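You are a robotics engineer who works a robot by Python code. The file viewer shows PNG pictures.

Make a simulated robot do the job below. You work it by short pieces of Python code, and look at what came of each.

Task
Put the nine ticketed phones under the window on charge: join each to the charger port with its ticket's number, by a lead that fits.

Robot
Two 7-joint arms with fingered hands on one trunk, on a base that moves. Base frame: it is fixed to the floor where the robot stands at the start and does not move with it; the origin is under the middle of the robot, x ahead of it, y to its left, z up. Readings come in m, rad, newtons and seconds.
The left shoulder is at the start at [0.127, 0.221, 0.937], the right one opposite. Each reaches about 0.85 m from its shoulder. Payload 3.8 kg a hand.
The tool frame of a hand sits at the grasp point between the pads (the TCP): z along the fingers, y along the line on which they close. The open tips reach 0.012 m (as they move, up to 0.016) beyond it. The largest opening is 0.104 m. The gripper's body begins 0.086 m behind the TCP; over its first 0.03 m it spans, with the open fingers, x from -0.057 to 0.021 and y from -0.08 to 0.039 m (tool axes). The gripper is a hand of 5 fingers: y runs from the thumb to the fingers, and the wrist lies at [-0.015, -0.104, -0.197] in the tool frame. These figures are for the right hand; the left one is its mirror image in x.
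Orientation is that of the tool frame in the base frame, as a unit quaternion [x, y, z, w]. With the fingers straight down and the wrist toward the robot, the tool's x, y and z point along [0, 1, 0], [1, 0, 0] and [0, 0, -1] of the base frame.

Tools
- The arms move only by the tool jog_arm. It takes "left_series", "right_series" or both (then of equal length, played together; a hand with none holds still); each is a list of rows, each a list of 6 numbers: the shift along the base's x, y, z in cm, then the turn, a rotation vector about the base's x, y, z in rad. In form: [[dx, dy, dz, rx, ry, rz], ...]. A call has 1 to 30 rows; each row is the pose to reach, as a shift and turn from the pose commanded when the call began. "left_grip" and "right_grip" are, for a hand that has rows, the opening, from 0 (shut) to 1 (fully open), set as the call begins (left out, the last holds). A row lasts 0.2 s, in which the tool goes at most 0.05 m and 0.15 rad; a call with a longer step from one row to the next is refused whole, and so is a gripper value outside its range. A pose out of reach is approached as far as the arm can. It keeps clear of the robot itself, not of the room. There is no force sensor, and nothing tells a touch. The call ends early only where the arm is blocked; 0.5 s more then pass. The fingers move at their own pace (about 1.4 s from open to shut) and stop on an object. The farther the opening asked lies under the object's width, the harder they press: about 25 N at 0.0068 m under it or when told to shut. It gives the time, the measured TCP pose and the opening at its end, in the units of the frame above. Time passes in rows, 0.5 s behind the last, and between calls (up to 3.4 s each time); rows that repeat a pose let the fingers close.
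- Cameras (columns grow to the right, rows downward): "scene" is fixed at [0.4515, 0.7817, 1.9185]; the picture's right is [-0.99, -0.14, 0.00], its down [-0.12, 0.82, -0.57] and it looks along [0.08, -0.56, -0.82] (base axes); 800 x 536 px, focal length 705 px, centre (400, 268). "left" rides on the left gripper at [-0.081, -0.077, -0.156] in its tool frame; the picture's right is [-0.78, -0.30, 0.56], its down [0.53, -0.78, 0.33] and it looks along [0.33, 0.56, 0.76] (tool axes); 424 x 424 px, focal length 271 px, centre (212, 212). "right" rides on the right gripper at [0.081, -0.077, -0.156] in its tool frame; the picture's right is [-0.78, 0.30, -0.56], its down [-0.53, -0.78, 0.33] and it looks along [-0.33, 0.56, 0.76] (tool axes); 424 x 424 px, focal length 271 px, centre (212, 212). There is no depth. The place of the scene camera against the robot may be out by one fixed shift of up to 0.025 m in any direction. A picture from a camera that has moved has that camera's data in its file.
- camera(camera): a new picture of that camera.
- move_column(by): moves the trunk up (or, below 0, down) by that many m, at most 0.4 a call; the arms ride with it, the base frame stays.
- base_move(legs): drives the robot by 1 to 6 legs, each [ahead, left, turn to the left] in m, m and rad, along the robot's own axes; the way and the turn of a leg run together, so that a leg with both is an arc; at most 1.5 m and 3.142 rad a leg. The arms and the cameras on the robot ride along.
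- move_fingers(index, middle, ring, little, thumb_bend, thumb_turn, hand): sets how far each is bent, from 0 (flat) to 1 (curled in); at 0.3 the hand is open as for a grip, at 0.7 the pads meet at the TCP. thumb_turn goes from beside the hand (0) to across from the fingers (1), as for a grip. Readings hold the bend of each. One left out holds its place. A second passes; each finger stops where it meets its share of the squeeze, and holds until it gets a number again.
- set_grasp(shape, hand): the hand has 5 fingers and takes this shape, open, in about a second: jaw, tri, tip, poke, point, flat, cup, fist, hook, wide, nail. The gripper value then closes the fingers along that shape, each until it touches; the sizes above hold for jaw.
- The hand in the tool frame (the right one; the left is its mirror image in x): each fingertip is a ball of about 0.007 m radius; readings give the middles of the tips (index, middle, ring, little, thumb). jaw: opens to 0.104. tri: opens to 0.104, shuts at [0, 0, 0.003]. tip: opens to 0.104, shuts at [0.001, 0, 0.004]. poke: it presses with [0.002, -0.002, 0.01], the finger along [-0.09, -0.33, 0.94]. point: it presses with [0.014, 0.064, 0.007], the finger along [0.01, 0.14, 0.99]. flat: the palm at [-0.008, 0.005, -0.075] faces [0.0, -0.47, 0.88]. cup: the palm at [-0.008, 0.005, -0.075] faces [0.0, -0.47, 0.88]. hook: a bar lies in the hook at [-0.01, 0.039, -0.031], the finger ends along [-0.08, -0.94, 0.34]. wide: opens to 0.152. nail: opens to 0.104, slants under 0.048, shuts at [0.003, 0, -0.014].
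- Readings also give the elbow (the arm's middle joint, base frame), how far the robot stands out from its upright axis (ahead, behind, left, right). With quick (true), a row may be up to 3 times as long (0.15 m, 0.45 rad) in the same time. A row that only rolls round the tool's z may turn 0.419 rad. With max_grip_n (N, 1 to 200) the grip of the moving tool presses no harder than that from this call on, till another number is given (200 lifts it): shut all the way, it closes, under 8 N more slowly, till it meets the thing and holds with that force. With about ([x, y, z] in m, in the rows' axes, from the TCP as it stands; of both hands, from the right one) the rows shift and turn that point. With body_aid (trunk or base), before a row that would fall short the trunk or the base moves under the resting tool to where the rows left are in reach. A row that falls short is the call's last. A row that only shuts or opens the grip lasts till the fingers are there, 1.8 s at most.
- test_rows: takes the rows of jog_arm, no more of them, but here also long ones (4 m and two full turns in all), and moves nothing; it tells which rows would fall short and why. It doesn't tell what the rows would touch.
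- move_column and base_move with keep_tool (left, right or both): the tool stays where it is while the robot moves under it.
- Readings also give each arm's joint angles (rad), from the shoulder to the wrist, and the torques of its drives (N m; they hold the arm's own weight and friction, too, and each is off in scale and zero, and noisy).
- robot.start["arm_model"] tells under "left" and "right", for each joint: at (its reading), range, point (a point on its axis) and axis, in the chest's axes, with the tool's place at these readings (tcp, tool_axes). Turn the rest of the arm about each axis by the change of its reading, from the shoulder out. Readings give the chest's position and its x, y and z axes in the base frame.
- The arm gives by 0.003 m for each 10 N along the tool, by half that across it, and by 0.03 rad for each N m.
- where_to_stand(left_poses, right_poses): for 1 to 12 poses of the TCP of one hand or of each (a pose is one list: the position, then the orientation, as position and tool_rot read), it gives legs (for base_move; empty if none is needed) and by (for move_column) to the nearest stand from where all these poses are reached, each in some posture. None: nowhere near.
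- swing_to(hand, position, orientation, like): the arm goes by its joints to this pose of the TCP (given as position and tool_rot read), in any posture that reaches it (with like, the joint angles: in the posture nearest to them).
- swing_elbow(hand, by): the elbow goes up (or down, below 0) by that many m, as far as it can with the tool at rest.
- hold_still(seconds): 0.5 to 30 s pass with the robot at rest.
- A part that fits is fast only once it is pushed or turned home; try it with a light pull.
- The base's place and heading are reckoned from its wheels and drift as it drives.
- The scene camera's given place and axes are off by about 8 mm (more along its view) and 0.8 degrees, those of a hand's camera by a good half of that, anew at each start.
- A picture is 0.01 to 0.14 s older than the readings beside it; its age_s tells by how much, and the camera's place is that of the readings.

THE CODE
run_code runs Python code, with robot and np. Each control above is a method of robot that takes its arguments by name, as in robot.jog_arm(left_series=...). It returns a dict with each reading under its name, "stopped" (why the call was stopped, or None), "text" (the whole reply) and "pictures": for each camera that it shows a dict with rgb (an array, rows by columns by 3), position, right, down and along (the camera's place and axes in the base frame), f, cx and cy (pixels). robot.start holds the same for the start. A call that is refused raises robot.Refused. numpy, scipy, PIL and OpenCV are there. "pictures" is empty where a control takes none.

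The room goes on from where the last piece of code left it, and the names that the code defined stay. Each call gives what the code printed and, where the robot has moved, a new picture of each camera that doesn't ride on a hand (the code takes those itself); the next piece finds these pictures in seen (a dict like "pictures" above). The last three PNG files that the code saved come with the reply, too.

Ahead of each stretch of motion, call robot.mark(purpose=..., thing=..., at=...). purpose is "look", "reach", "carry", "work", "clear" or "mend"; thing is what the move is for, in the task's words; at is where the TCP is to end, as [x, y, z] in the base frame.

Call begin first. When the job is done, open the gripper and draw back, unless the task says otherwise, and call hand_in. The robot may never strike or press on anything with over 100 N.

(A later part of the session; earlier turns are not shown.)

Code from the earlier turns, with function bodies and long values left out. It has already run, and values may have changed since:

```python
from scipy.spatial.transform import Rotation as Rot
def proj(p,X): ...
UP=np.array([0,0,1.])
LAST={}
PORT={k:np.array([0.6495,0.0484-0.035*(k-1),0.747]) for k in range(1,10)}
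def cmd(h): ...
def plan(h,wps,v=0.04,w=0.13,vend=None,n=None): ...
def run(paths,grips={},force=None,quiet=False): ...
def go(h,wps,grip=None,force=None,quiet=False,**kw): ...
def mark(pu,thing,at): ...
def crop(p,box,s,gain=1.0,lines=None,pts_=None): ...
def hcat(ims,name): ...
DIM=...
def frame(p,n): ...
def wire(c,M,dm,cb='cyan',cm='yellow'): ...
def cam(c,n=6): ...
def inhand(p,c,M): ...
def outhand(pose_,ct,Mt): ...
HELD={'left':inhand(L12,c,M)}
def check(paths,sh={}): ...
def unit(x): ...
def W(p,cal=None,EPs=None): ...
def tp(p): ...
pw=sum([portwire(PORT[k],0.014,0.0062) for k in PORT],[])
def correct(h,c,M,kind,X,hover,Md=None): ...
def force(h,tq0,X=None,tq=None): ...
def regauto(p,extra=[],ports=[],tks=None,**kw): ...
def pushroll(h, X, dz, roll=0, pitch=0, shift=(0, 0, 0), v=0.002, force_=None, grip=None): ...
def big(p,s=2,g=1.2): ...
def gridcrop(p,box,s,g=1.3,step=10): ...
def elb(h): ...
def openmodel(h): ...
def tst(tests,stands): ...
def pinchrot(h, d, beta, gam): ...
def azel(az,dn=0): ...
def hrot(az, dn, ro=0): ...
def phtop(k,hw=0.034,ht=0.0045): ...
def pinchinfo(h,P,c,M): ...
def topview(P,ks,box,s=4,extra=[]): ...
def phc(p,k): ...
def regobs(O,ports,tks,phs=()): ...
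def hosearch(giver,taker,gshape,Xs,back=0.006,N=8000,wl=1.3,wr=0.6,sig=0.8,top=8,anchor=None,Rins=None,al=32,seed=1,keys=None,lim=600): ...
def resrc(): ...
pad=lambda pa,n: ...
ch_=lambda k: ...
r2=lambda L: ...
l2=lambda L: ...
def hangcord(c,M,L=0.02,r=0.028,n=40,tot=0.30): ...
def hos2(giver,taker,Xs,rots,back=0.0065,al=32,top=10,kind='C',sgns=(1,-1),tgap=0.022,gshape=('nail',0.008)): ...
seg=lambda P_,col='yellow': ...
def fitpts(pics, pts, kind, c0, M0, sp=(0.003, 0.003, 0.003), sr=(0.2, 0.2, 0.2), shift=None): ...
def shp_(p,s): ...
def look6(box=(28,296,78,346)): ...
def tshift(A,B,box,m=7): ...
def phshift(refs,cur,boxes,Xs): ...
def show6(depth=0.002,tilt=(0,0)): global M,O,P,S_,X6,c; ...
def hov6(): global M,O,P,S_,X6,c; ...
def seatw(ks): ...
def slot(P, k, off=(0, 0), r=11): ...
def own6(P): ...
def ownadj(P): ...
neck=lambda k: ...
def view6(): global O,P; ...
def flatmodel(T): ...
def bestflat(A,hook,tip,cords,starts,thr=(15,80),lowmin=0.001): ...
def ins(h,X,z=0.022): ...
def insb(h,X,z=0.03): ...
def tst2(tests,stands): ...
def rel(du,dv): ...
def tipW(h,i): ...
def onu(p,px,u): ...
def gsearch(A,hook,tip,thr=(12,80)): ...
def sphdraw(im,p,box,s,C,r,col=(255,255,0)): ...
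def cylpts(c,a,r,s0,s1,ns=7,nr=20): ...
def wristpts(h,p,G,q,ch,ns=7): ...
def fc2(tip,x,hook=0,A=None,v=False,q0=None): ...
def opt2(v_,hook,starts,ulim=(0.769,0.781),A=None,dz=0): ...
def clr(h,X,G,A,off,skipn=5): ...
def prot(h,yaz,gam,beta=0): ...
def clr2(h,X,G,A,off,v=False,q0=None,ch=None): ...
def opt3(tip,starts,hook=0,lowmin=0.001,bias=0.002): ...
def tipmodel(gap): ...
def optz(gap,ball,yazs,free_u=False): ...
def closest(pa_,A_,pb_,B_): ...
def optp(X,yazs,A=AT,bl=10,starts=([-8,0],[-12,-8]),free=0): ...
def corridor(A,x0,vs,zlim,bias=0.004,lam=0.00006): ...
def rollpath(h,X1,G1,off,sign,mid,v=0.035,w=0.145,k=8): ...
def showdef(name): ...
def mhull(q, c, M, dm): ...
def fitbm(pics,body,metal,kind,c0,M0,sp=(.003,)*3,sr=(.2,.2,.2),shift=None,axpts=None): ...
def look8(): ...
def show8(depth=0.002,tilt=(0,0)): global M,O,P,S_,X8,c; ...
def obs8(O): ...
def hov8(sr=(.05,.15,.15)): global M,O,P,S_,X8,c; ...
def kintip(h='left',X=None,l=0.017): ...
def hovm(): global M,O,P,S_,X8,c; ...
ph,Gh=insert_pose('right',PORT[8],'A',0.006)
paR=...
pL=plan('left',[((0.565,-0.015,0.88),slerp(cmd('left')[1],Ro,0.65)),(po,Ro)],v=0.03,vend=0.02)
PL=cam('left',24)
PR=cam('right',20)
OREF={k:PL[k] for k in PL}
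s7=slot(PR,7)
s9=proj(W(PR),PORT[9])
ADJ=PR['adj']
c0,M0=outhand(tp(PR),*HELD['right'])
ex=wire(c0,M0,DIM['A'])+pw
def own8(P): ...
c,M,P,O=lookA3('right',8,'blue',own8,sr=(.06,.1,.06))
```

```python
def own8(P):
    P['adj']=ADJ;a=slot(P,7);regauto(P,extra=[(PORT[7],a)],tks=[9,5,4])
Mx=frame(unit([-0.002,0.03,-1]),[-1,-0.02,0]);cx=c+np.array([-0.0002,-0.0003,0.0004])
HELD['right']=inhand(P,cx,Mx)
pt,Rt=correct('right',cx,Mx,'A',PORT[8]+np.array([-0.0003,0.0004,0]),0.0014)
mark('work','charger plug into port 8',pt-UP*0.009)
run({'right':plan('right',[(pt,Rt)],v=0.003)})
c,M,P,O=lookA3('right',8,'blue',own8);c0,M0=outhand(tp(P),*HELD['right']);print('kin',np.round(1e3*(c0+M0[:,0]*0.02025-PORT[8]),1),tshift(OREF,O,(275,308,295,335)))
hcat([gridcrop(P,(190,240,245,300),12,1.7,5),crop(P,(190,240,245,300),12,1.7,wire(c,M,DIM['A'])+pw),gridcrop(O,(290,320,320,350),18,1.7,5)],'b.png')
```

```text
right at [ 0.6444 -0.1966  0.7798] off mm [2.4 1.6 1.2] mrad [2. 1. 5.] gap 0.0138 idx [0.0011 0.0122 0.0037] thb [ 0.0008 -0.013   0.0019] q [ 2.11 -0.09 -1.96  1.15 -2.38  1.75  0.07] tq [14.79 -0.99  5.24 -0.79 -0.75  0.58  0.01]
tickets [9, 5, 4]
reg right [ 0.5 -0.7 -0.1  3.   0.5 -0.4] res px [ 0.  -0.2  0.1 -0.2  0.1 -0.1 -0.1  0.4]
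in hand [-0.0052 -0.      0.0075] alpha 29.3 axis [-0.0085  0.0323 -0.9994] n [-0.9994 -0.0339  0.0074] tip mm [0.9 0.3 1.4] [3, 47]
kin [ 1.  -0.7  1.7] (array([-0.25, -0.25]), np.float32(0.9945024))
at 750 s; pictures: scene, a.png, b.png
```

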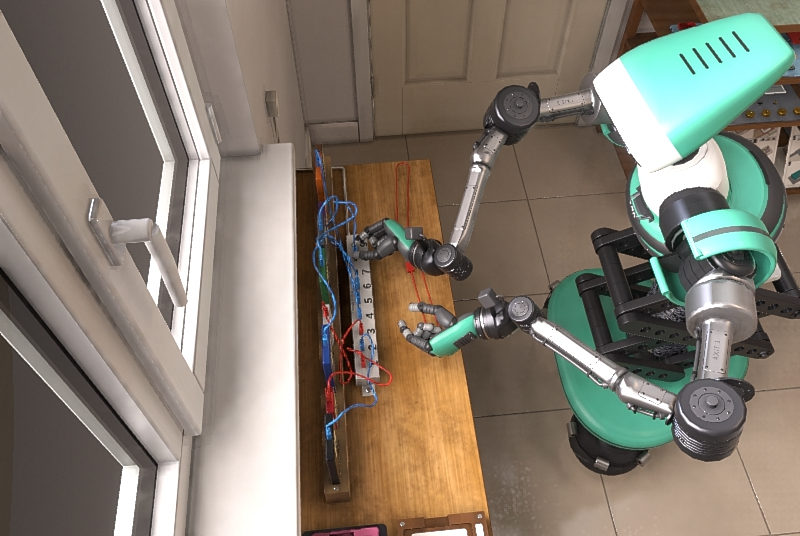

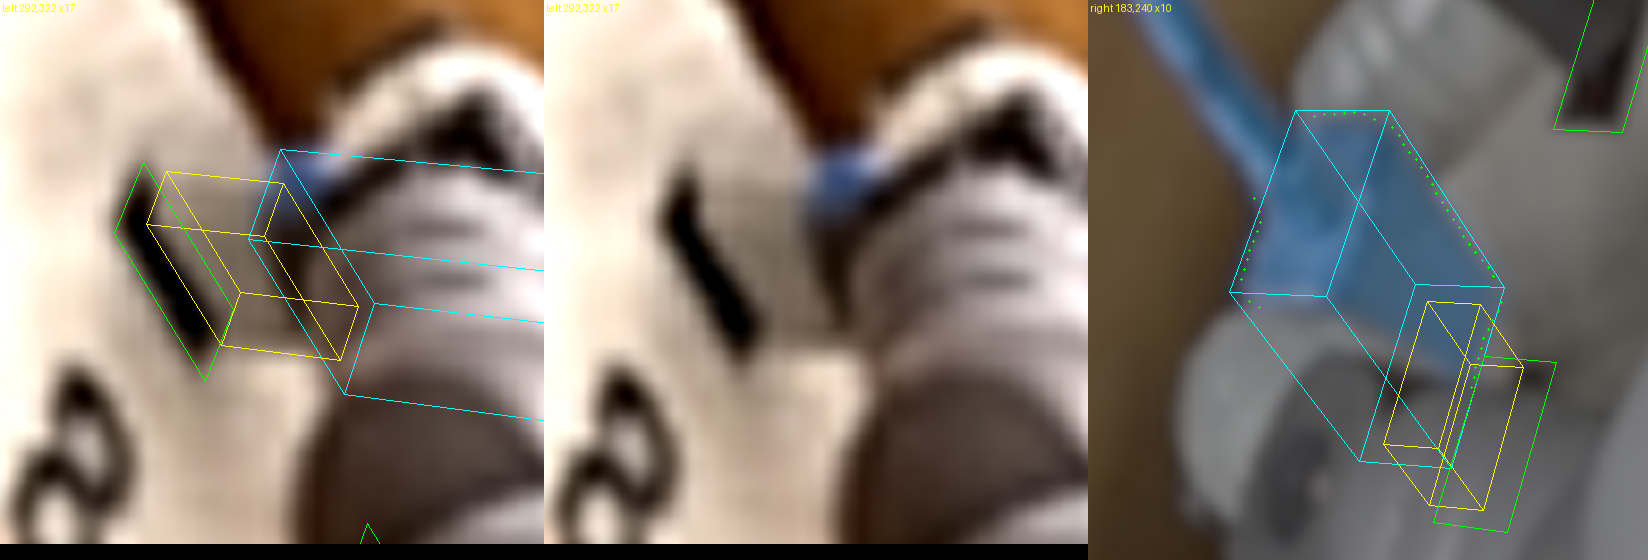

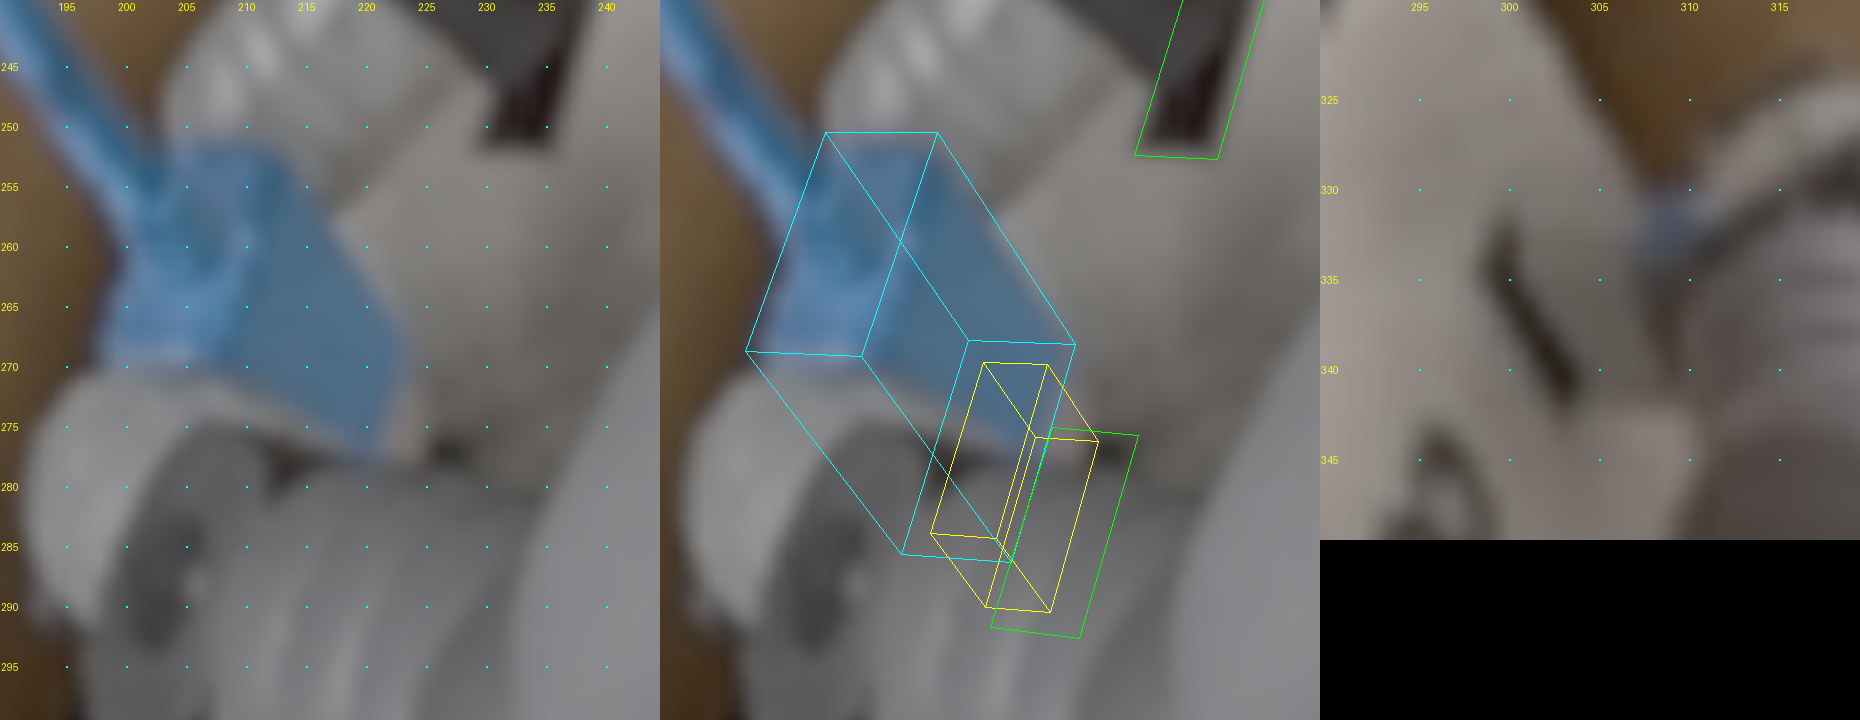

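```python
HELD['right']=inhand(P,c,M)
pushroll('right',PORT[8],0.0003,roll=1.0,shift=(-0.0008,0.0002,0),v=0.002)
c,M,P,O=lookA3('right',8,'blue',own8);tip=1e3*(c+M[:,0]*0.02025-PORT[8])
tq0=np.array(LAST['right_joint torques'])
hcat([gridcrop(P,(190,240,245,300),12,1.7,5),crop(P,(190,240,245,300),12,1.7,wire(c,M,DIM['A'])+pw),gridcrop(O,(290,320,320,350),18,1.7,5)],'b.png')
if abs(tip[0]+0.2)<0.6 and abs(tip[1]-0.4)<0.7:
    t,Rt=cmd('right');run({'right':[(t+np.array([0.0001*i,0.0001*i,-0.0018*i]),Rt) for i in range(1,6)]})
    print(force('right',tq0,PORT[8]));c,M,P,O=lookS3('right',8,'blue',own8,0.002)
```

```text
right at [ 0.6432 -0.1967  0.778 ] off mm [ 2.   0.7 -0.3] mrad [1. 5. 5.] gap 0.0138 idx [0.0011 0.0122 0.0037] thb [ 0.0008 -0.013   0.0019] q [ 2.09 -0.1  -1.94  1.13 -2.42  1.77  0.04] tq [15.34 -0.9   5.35 -0.72 -0.76  0.48 -0.01]
tickets [9, 5, 4]
reg right [-0.4 -0.3 -0.4  2.3 -0.1 -0.1] res px [-0.  -0.2  0.  -0.1  0.2 -0.1 -0.1  0.5]
in hand [-0.0046 -0.0005  0.0065] alpha 29.2 axis [-0.0131  0.0138 -0.9998] n [-0.999  -0.0441  0.0125] tip mm [-0.7  1.4  0.9] [3, 46]
at 750 s; pictures: scene, a.png, b.png
```

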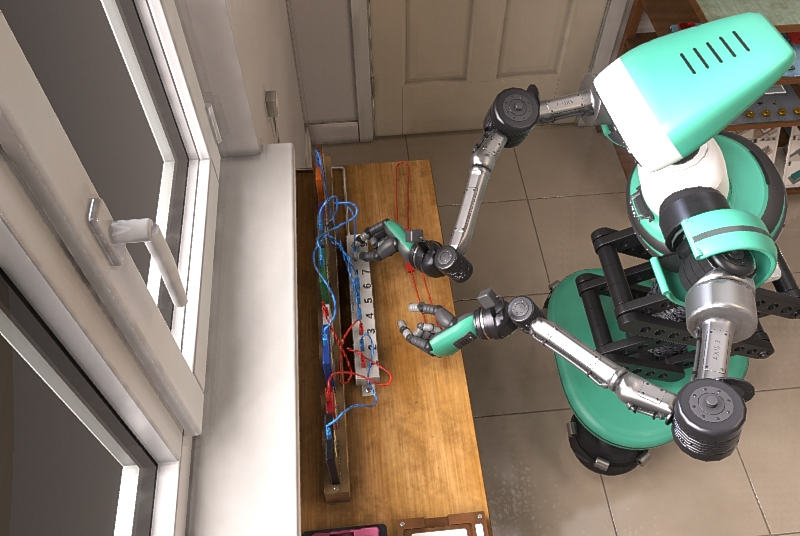

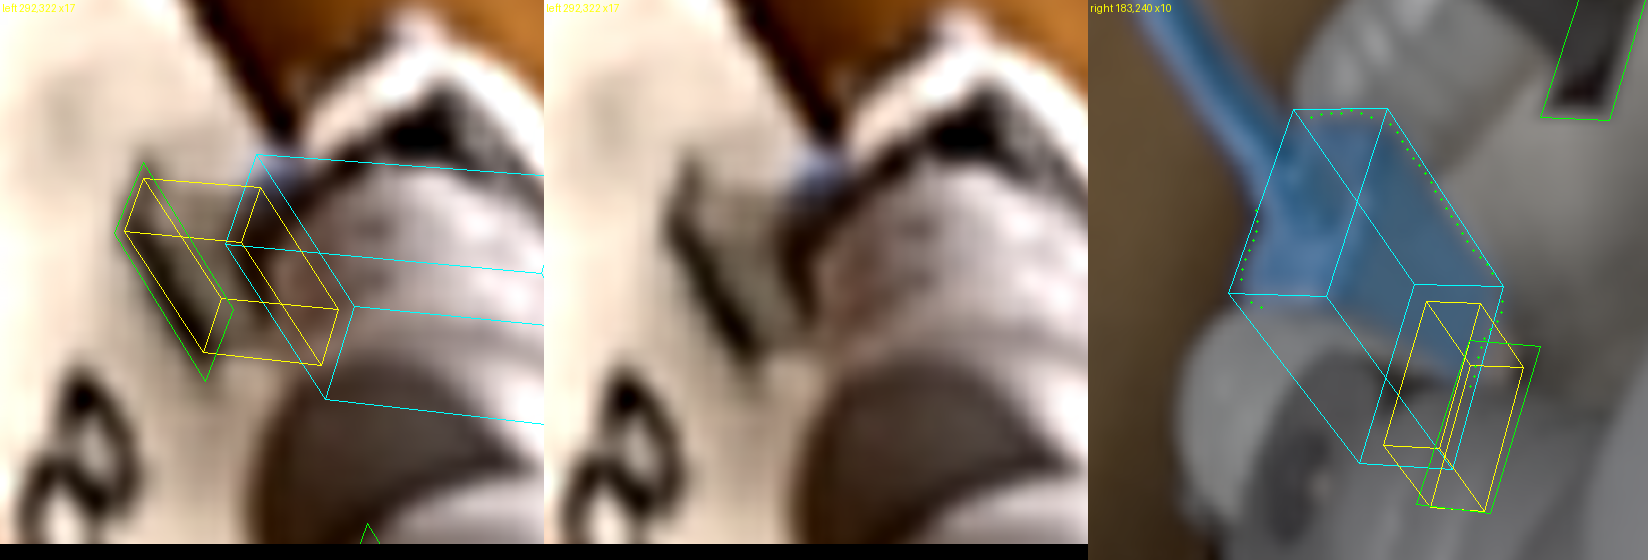

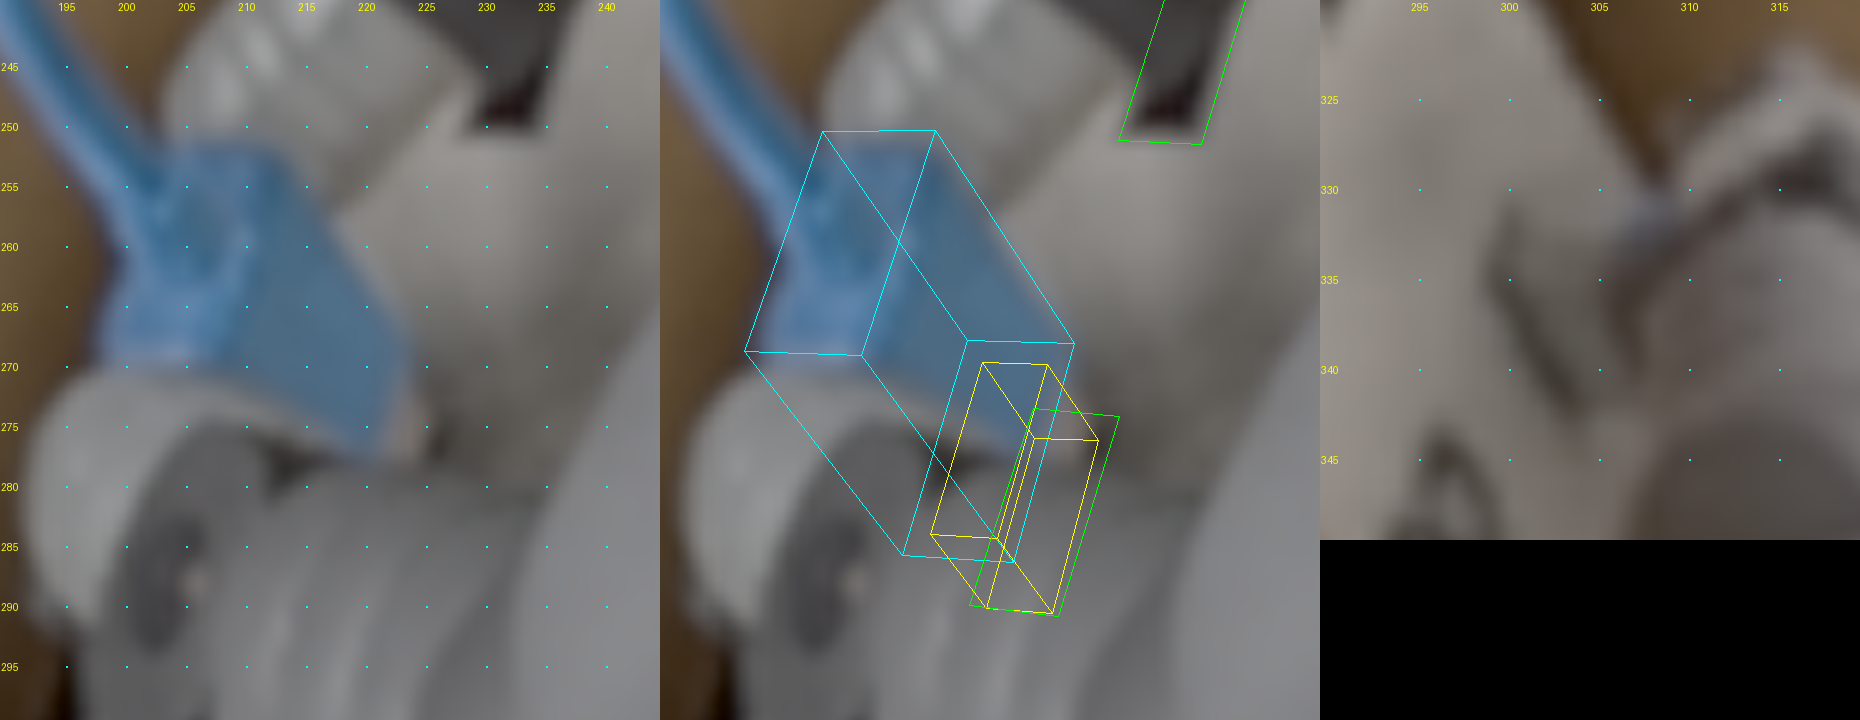

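```python
t,Rt=cmd('right');run({'right':[(t+np.array([0.0001*i,0.00003*i,-0.0016*i]),Rt) for i in range(1,6)]})
print(force('right',tq0,PORT[8]));c,M,P,O=lookS3('right',8,'blue',own8,0.003)
hcat([gridcrop(P,(190,240,245,300),12,1.7,5),crop(P,(190,240,245,300),12,1.7,wire(c,M,DIM['A'])+pw),gridcrop(O,(290,320,320,350),18,1.7,5)],'b.png')
```

```text
right at [ 0.6403 -0.1963  0.7736] off mm [-1.3  1.1  3.3] mrad [3. 0. 6.] gap 0.0121 idx [0.0019 0.0108 0.0042] thb [ 0.0017 -0.0143  0.0027] q [ 1.98 -0.07 -1.81  1.13 -2.59  1.82 -0.02] tq [11.77 -1.32  4.58  1.    0.4   0.01 -0.26]
(array([ 1.5, -1.3,  5.3]), array([-0.04,  0.71, -0.07,  0.58, -0.11, -0.03, -0.02]))
tickets [9, 5, 4]
reg right [-0.3 -0.3  0.2  2.   0.1  0.2] res px [-0.1 -0.4  0.1 -0.1  0.2 -0.1 -0.1  0.5]
depth 4.9 top->+v 0.6 top->wall 0.6 yaw 1.6 lat [-0.1  0.2] [7, 46]
in hand [-0.0043  0.0004  0.009 ]
at 752 s; pictures: scene, a.png, b.png
```

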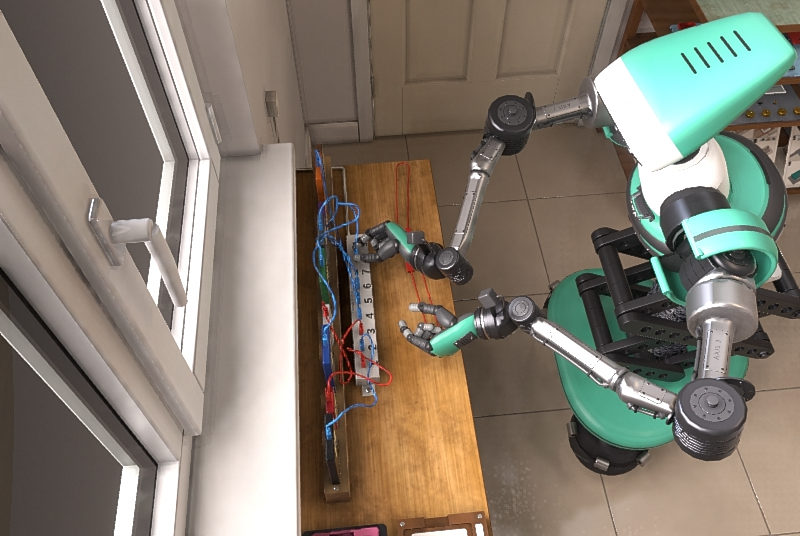

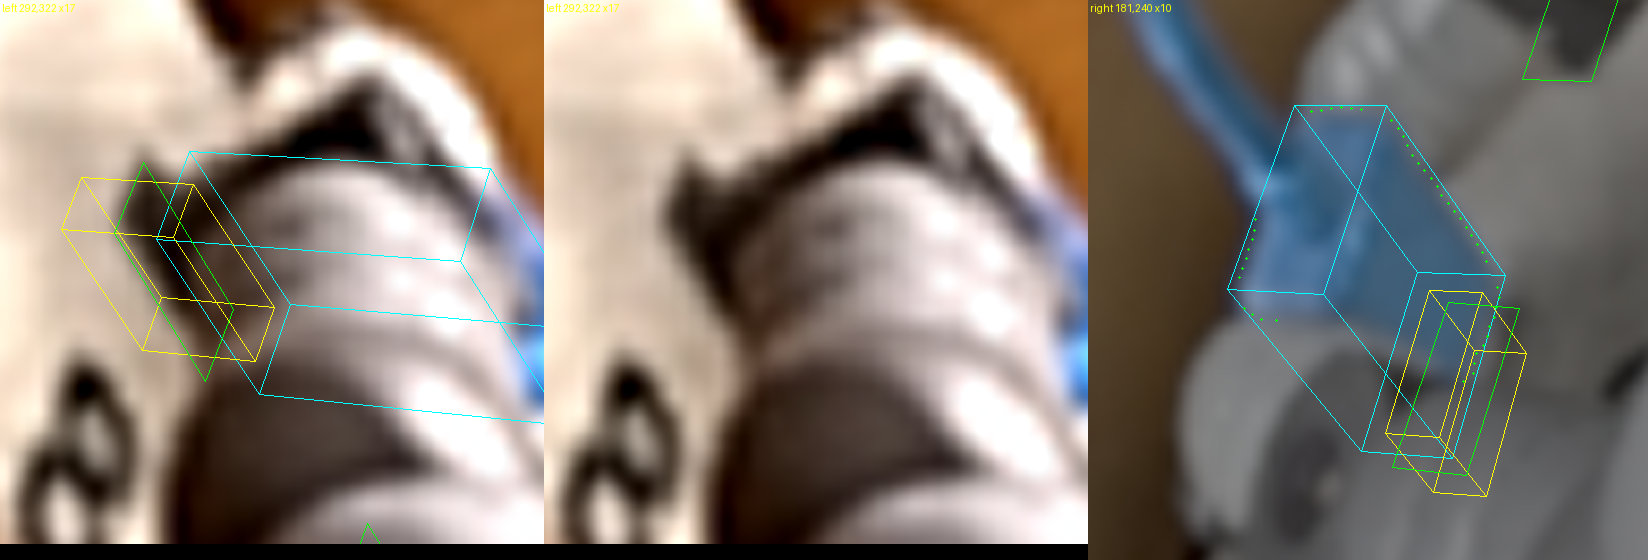

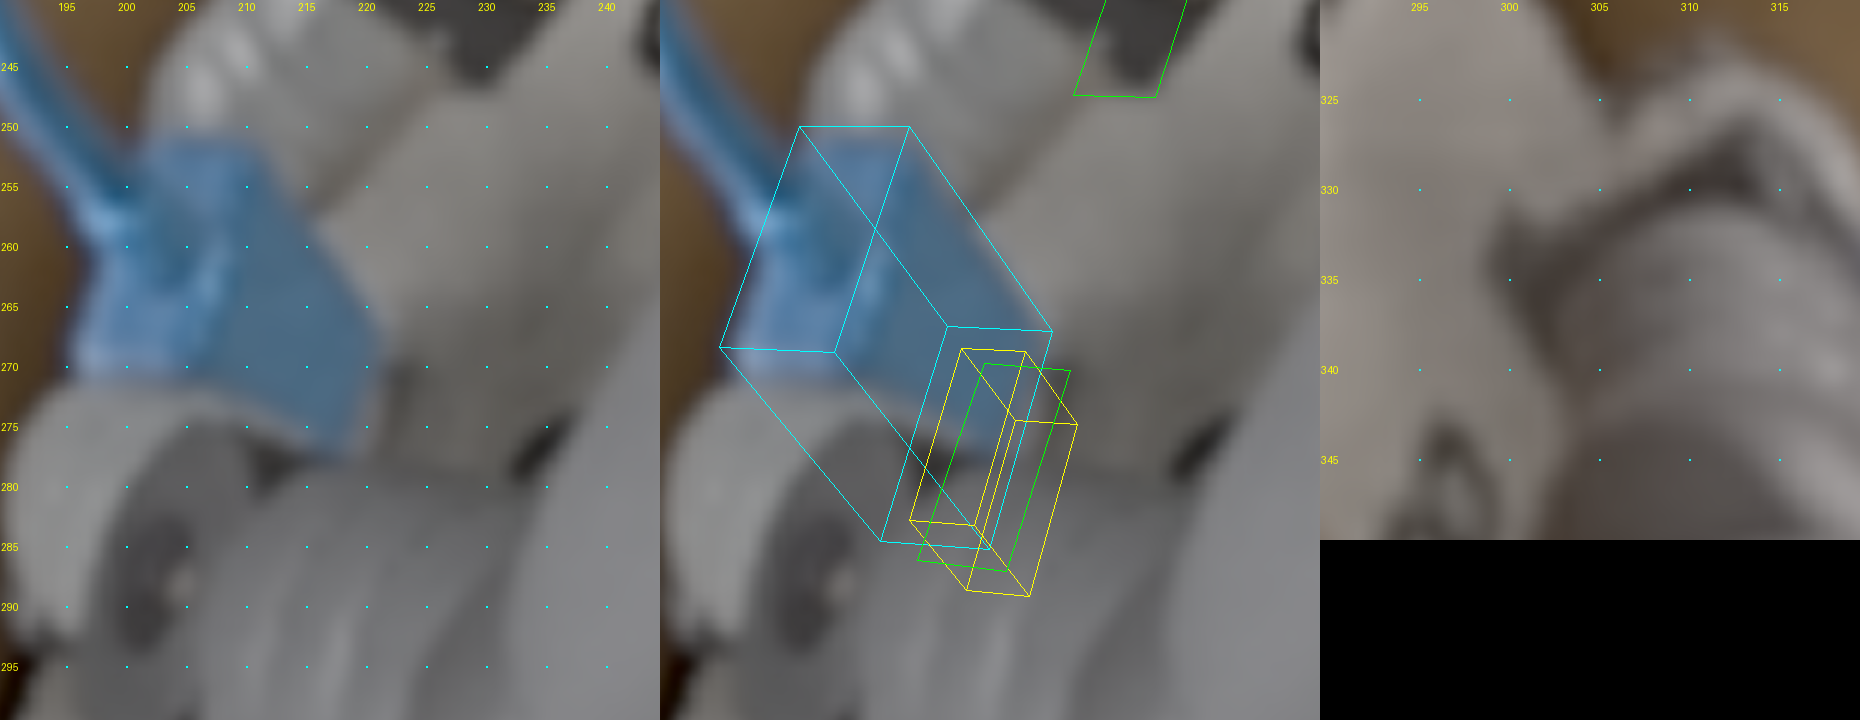

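```python
pushroll('right',PORT[8],0.009,shift=(0.0016,0.0012,0),v=0.002,force_=18,grip=0)
print(force('right',tq0,PORT[8]))
c,M,P,O=lookS3('right',8,'blue',own8,0.008)
neck=lambda k:[(PORT[k]+UP*0.0225,PORT[k]+UP*0.045,'yellow')]
hcat([gridcrop(P,(185,240,240,300),12,1.7,5),crop(P,(185,240,240,300),12,1.7,seatw([8])+neck(8)),crop(O,(285,315,345,360),11,1.7,seatw([8])+neck(8))],'b.png')
```

```text
right at [ 0.6435 -0.1955  0.7681] off mm [0.2 0.7 6.8] mrad [-1. -4.  4.] gap 0.0126 idx [0.0035 0.0109 0.0023] thb [ 0.0025 -0.014   0.0031] q [ 1.97 -0.09 -1.82  1.11 -2.6   1.8  -0.01] tq [ 8.14 -2.31  3.51  1.19  1.34 -0.62 -0.47]
(array([ 0.2, -2.4, 11.2]), array([-0.27,  0.03, -0.3 ,  0.24, -0.2 ,  0.03, -0.05]))
tickets [9, 5, 4]
reg right [ 0.1 -0.8 -0.1  2.5  0.5  0.5] res px [-0.1 -0.2  0.1 -0.2  0.3 -0.1 -0.1  0.3]
depth 8.0 top->+v 3.2 top->wall 8.6 yaw 1.9 lat [0.2 0.2] [12, 51]
in hand [-0.0022 -0.0001  0.0068]
at 753 s; pictures: scene, a.png, b.png
```

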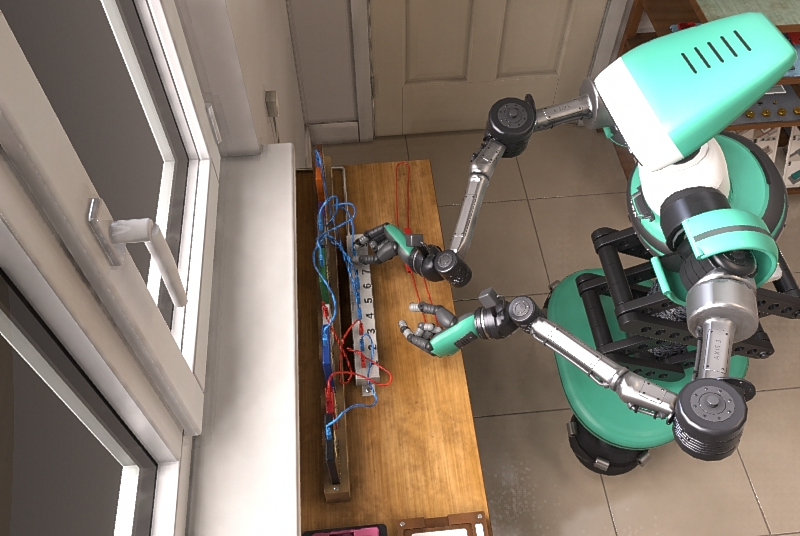

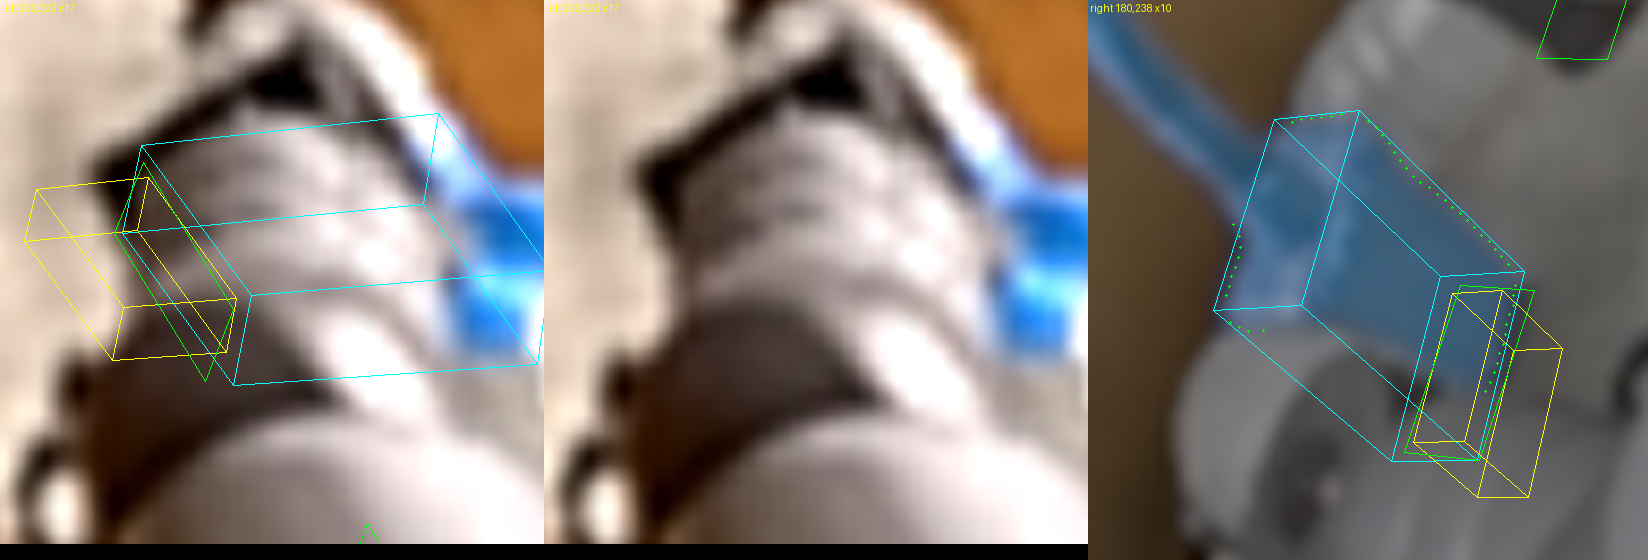

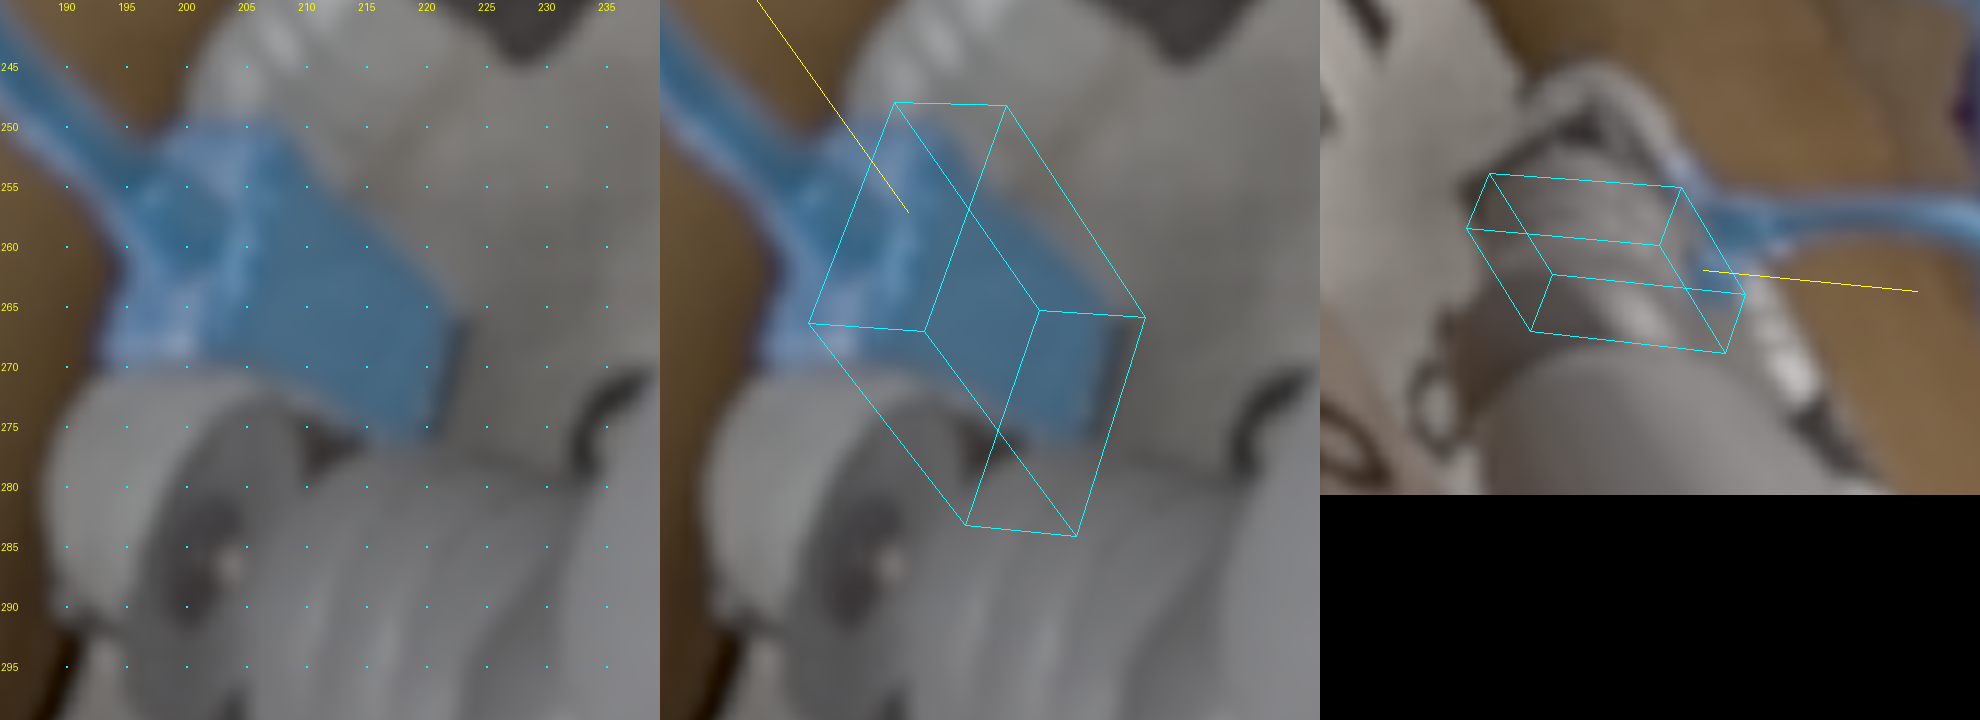

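```python
pushroll('right',PORT[8],0.003,shift=(-0.003,-0.0008,0),v=0.0014)
print(force('right',tq0,PORT[8]))
c,M,P,O=lookS3('right',8,'blue',own8,0.009)
hcat([gridcrop(P,(185,240,240,300),12,1.7,5),crop(P,(185,240,240,300),12,1.7,seatw([8])+neck(8)),crop(O,(285,315,345,360),11,1.7,seatw([8])+neck(8))],'a.png')
```

```text
right at [ 0.6404 -0.1972  0.766 ] off mm [ 0.2 -0.3  7.7] mrad [  3. -12.   3.] gap 0.0126 idx [0.0035 0.0116 0.0035] thb [ 0.0042 -0.0135  0.0024] q [ 1.96 -0.08 -1.82  1.12 -2.6   1.81  0.  ] tq [ 7.32 -2.73  3.6   2.25  1.72 -0.56 -0.52]
(array([ 2.7, -2.9, 11.6]), array([-0.34,  0.53, -0.17,  0.54, -0.19,  0.01,  0.01]))
tickets [9, 5]
reg right [-0.  -0.5 -0.   0.5  0.1  0.6] res px [-0.1 -0.   0.   0.1  0.1 -0.1]
depth 9.2 top->+v 0.4 top->wall 0.8 yaw 0.4 lat [-0.3 -0.2] [15, 47]
in hand [-0.0009  0.0001  0.0075]
at 755 s; pictures: scene, a.png
```

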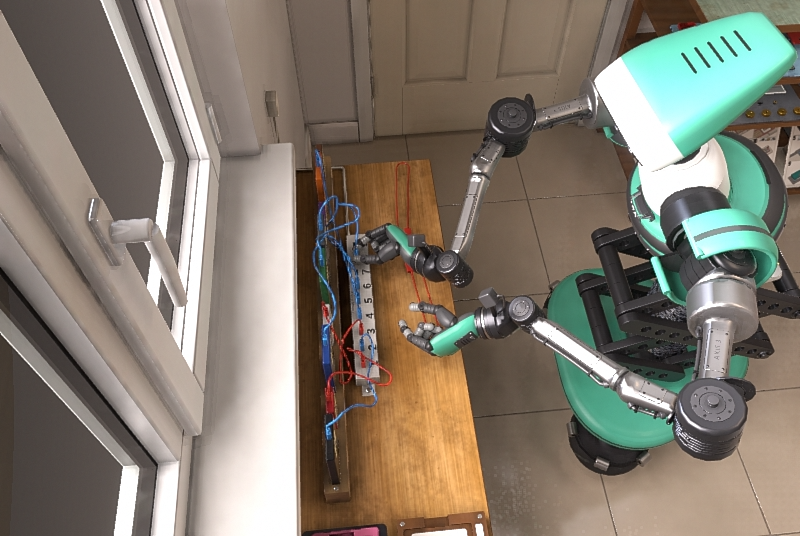

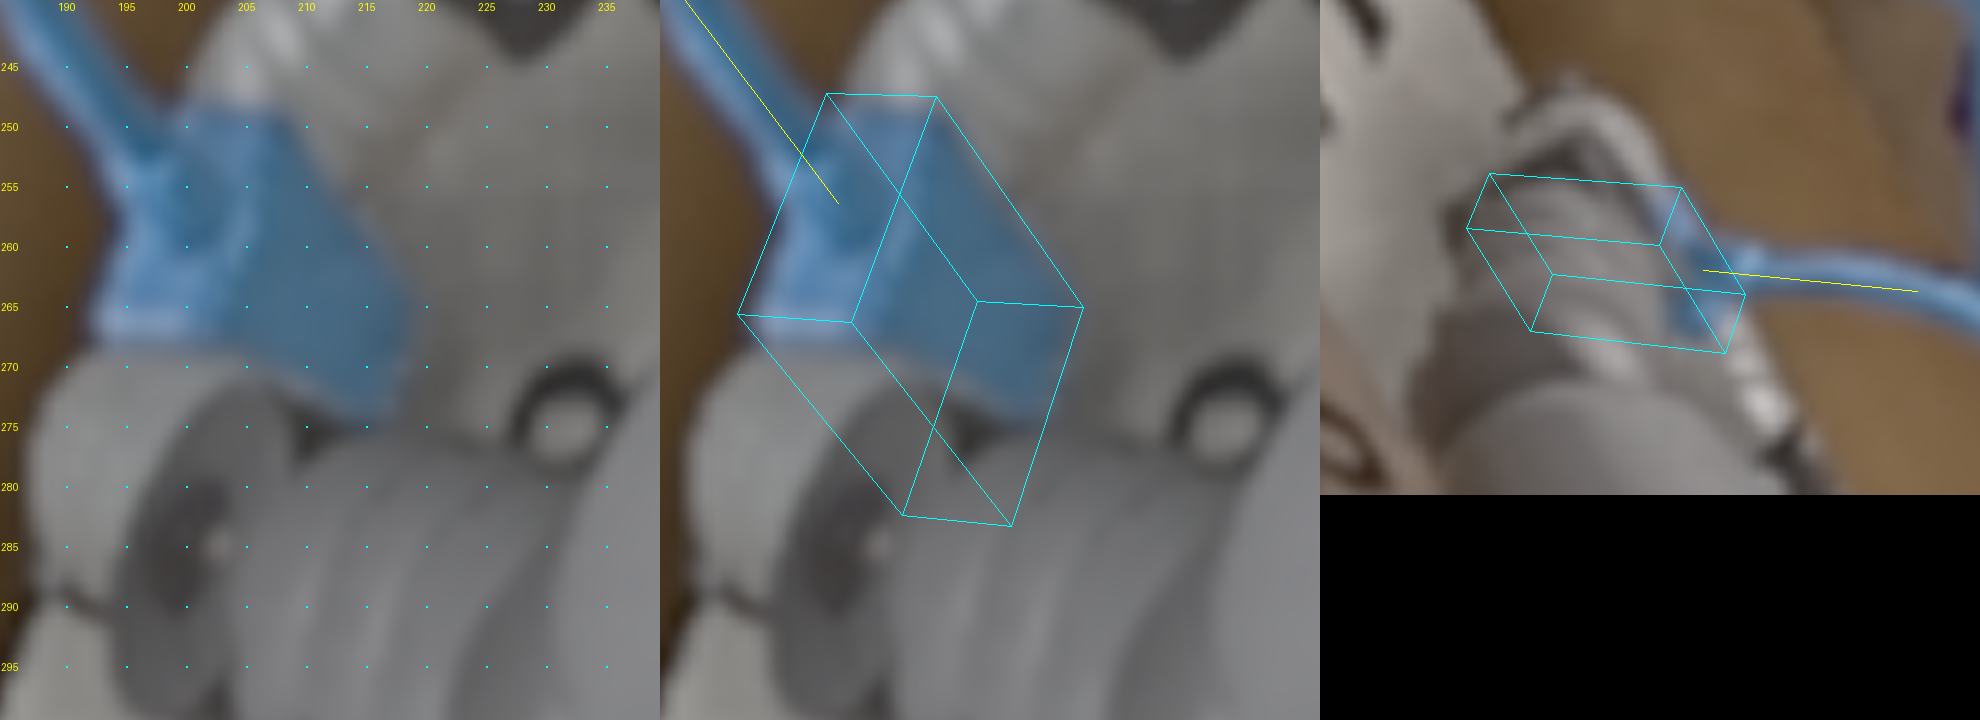

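```python
t,Rt=cmd('right')
go('right',[(t+UP*0.0145+np.array([0.0005,-0.001,0]),Rt)],v=0.004)
print(force('right',tq0,PORT[8]))
c,M,P,O=lookS3('right',8,'blue',own8,0.009)
hcat([gridcrop(P,(185,240,240,300),12,1.7,5),crop(P,(185,240,240,300),12,1.7,seatw([8])+neck(8)),crop(O,(285,315,345,360),11,1.7,seatw([8])+neck(8))],'a.png')
```

```text
right at [ 0.6416 -0.1936  0.7709] off mm [ 0.8  4.3 -1.9] mrad [6. 2. 5.] gap 0.0118 idx [0.0035 0.0116 0.0035] thb [ 0.0002 -0.0121  0.0032] q [ 1.98 -0.07 -1.81  1.14 -2.59  1.82 -0.01] tq [19.54 -1.01  7.11 -0.36 -1.95  1.28  0.25]
(array([ 3.5,  0.1, -7.9]), array([-0.04,  0.62,  0.32,  0.28,  0.04, -0.03,  0.03]))
tickets [9, 5, 4]
reg right [ 0.4 -0.8  1.1  3.   0.5 -0.4] res px [ 0.  -0.4 -0.  -0.2  0.1 -0.  -0.   0.5]
depth 8.8 top->+v 2.4 top->wall 0.7 yaw 1.5 lat [-0.2  0.2] [10, 46]
in hand [-0.0048  0.      0.0085]
at 756 s; pictures: scene, a.png
```

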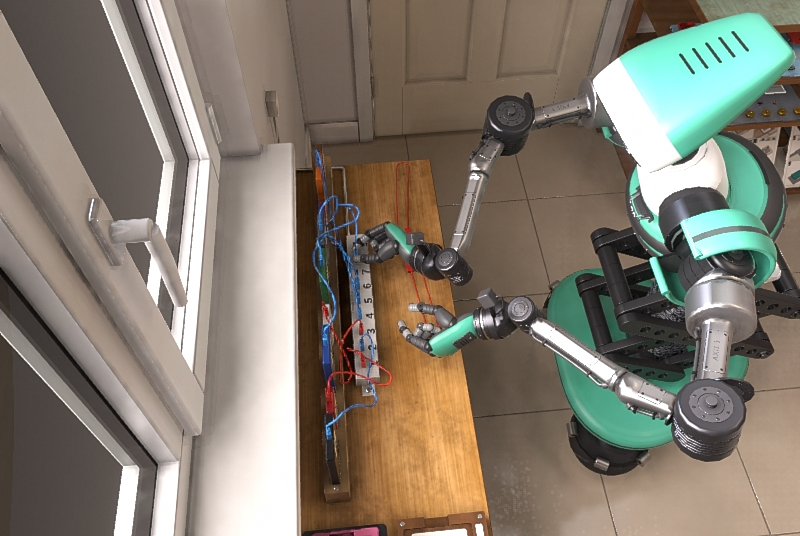

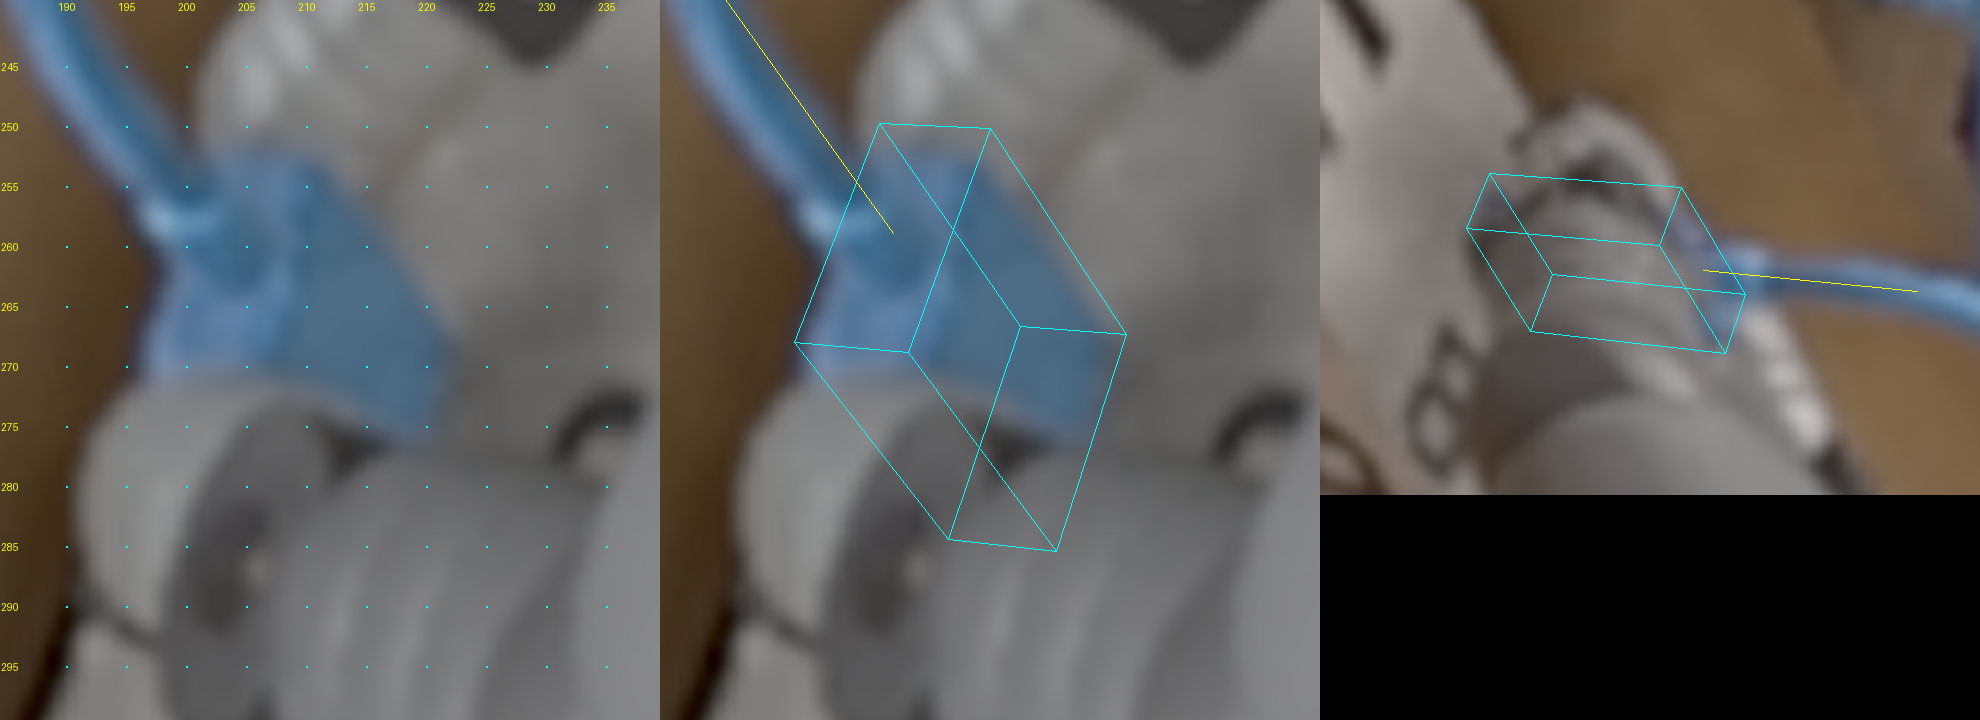

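```python
t,Rt=cmd('right');zr=Rt.apply([0,0,1]);t=t-UP*0.0055+np.array([0,0.0012,0])
pe=t-zr*0.075+np.array([0,-0.02,0.008]);Re=Rot.from_euler('z',12,degrees=True)*Rt
mark('clear','charger plug in port 8',pe)
paR=[(t,Rt)]*2+plan('right',[(t-zr*0.028+np.array([0,0.0,0]),Rt),(pe,Re)],v=0.025)[1:]
check({'right':paR},{'right':('tip',0.02),'left':('tip',0.02)})
go('right',[(t,Rt)],v=0.004,quiet=True)
run({'right':paR},{'right':0.2})
PL=cam('left',16);PR=cam('right',14);PS=cam('scene',16)
for kk in('position','right','down','along','pose','ep','adj'): PL[kk]=OREF[kk]
hcat([big(PL,2,1.4),big(PR,2,1.4)],'b.png')
hcat([crop(PL,(262,270,350,360),8,1.5,seatw([5,6,8])),crop(PL,(262,270,350,360),8,1.5)],'a.png');INP=[1,2,3,4,5,6,8]
hcat([gridcrop(PS,(295,140,425,300),6,1.6)],'c.png')
```

```text
right n 6 err 0.0000 margin 0.17 |j6| 1.73 body ((0.0066, 7, 'charger'), 0) fingers ((0.0075, 3, 'charger'), 0) q [ 2.37  0.13 -2.05  1.73 -2.29  1.73  0.2 ]
between (0.0195, 0)
right at [ 0.5757 -0.2138  0.8135] off mm [-0.1 -0.2  0.8] mrad [0. 2. 2.] gap 0.0202 idx [-0.0003  0.0163  0.0036] thb [-0.0005 -0.0181  0.0036] q [ 2.24  0.19 -1.92  1.72 -2.43  1.82  0.1 ] tq [13.59 -0.95  6.86 -0.85 -0.83  0.63 -0.02]
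at 759 s; pictures: scene, b.png, a.png, c.png
```

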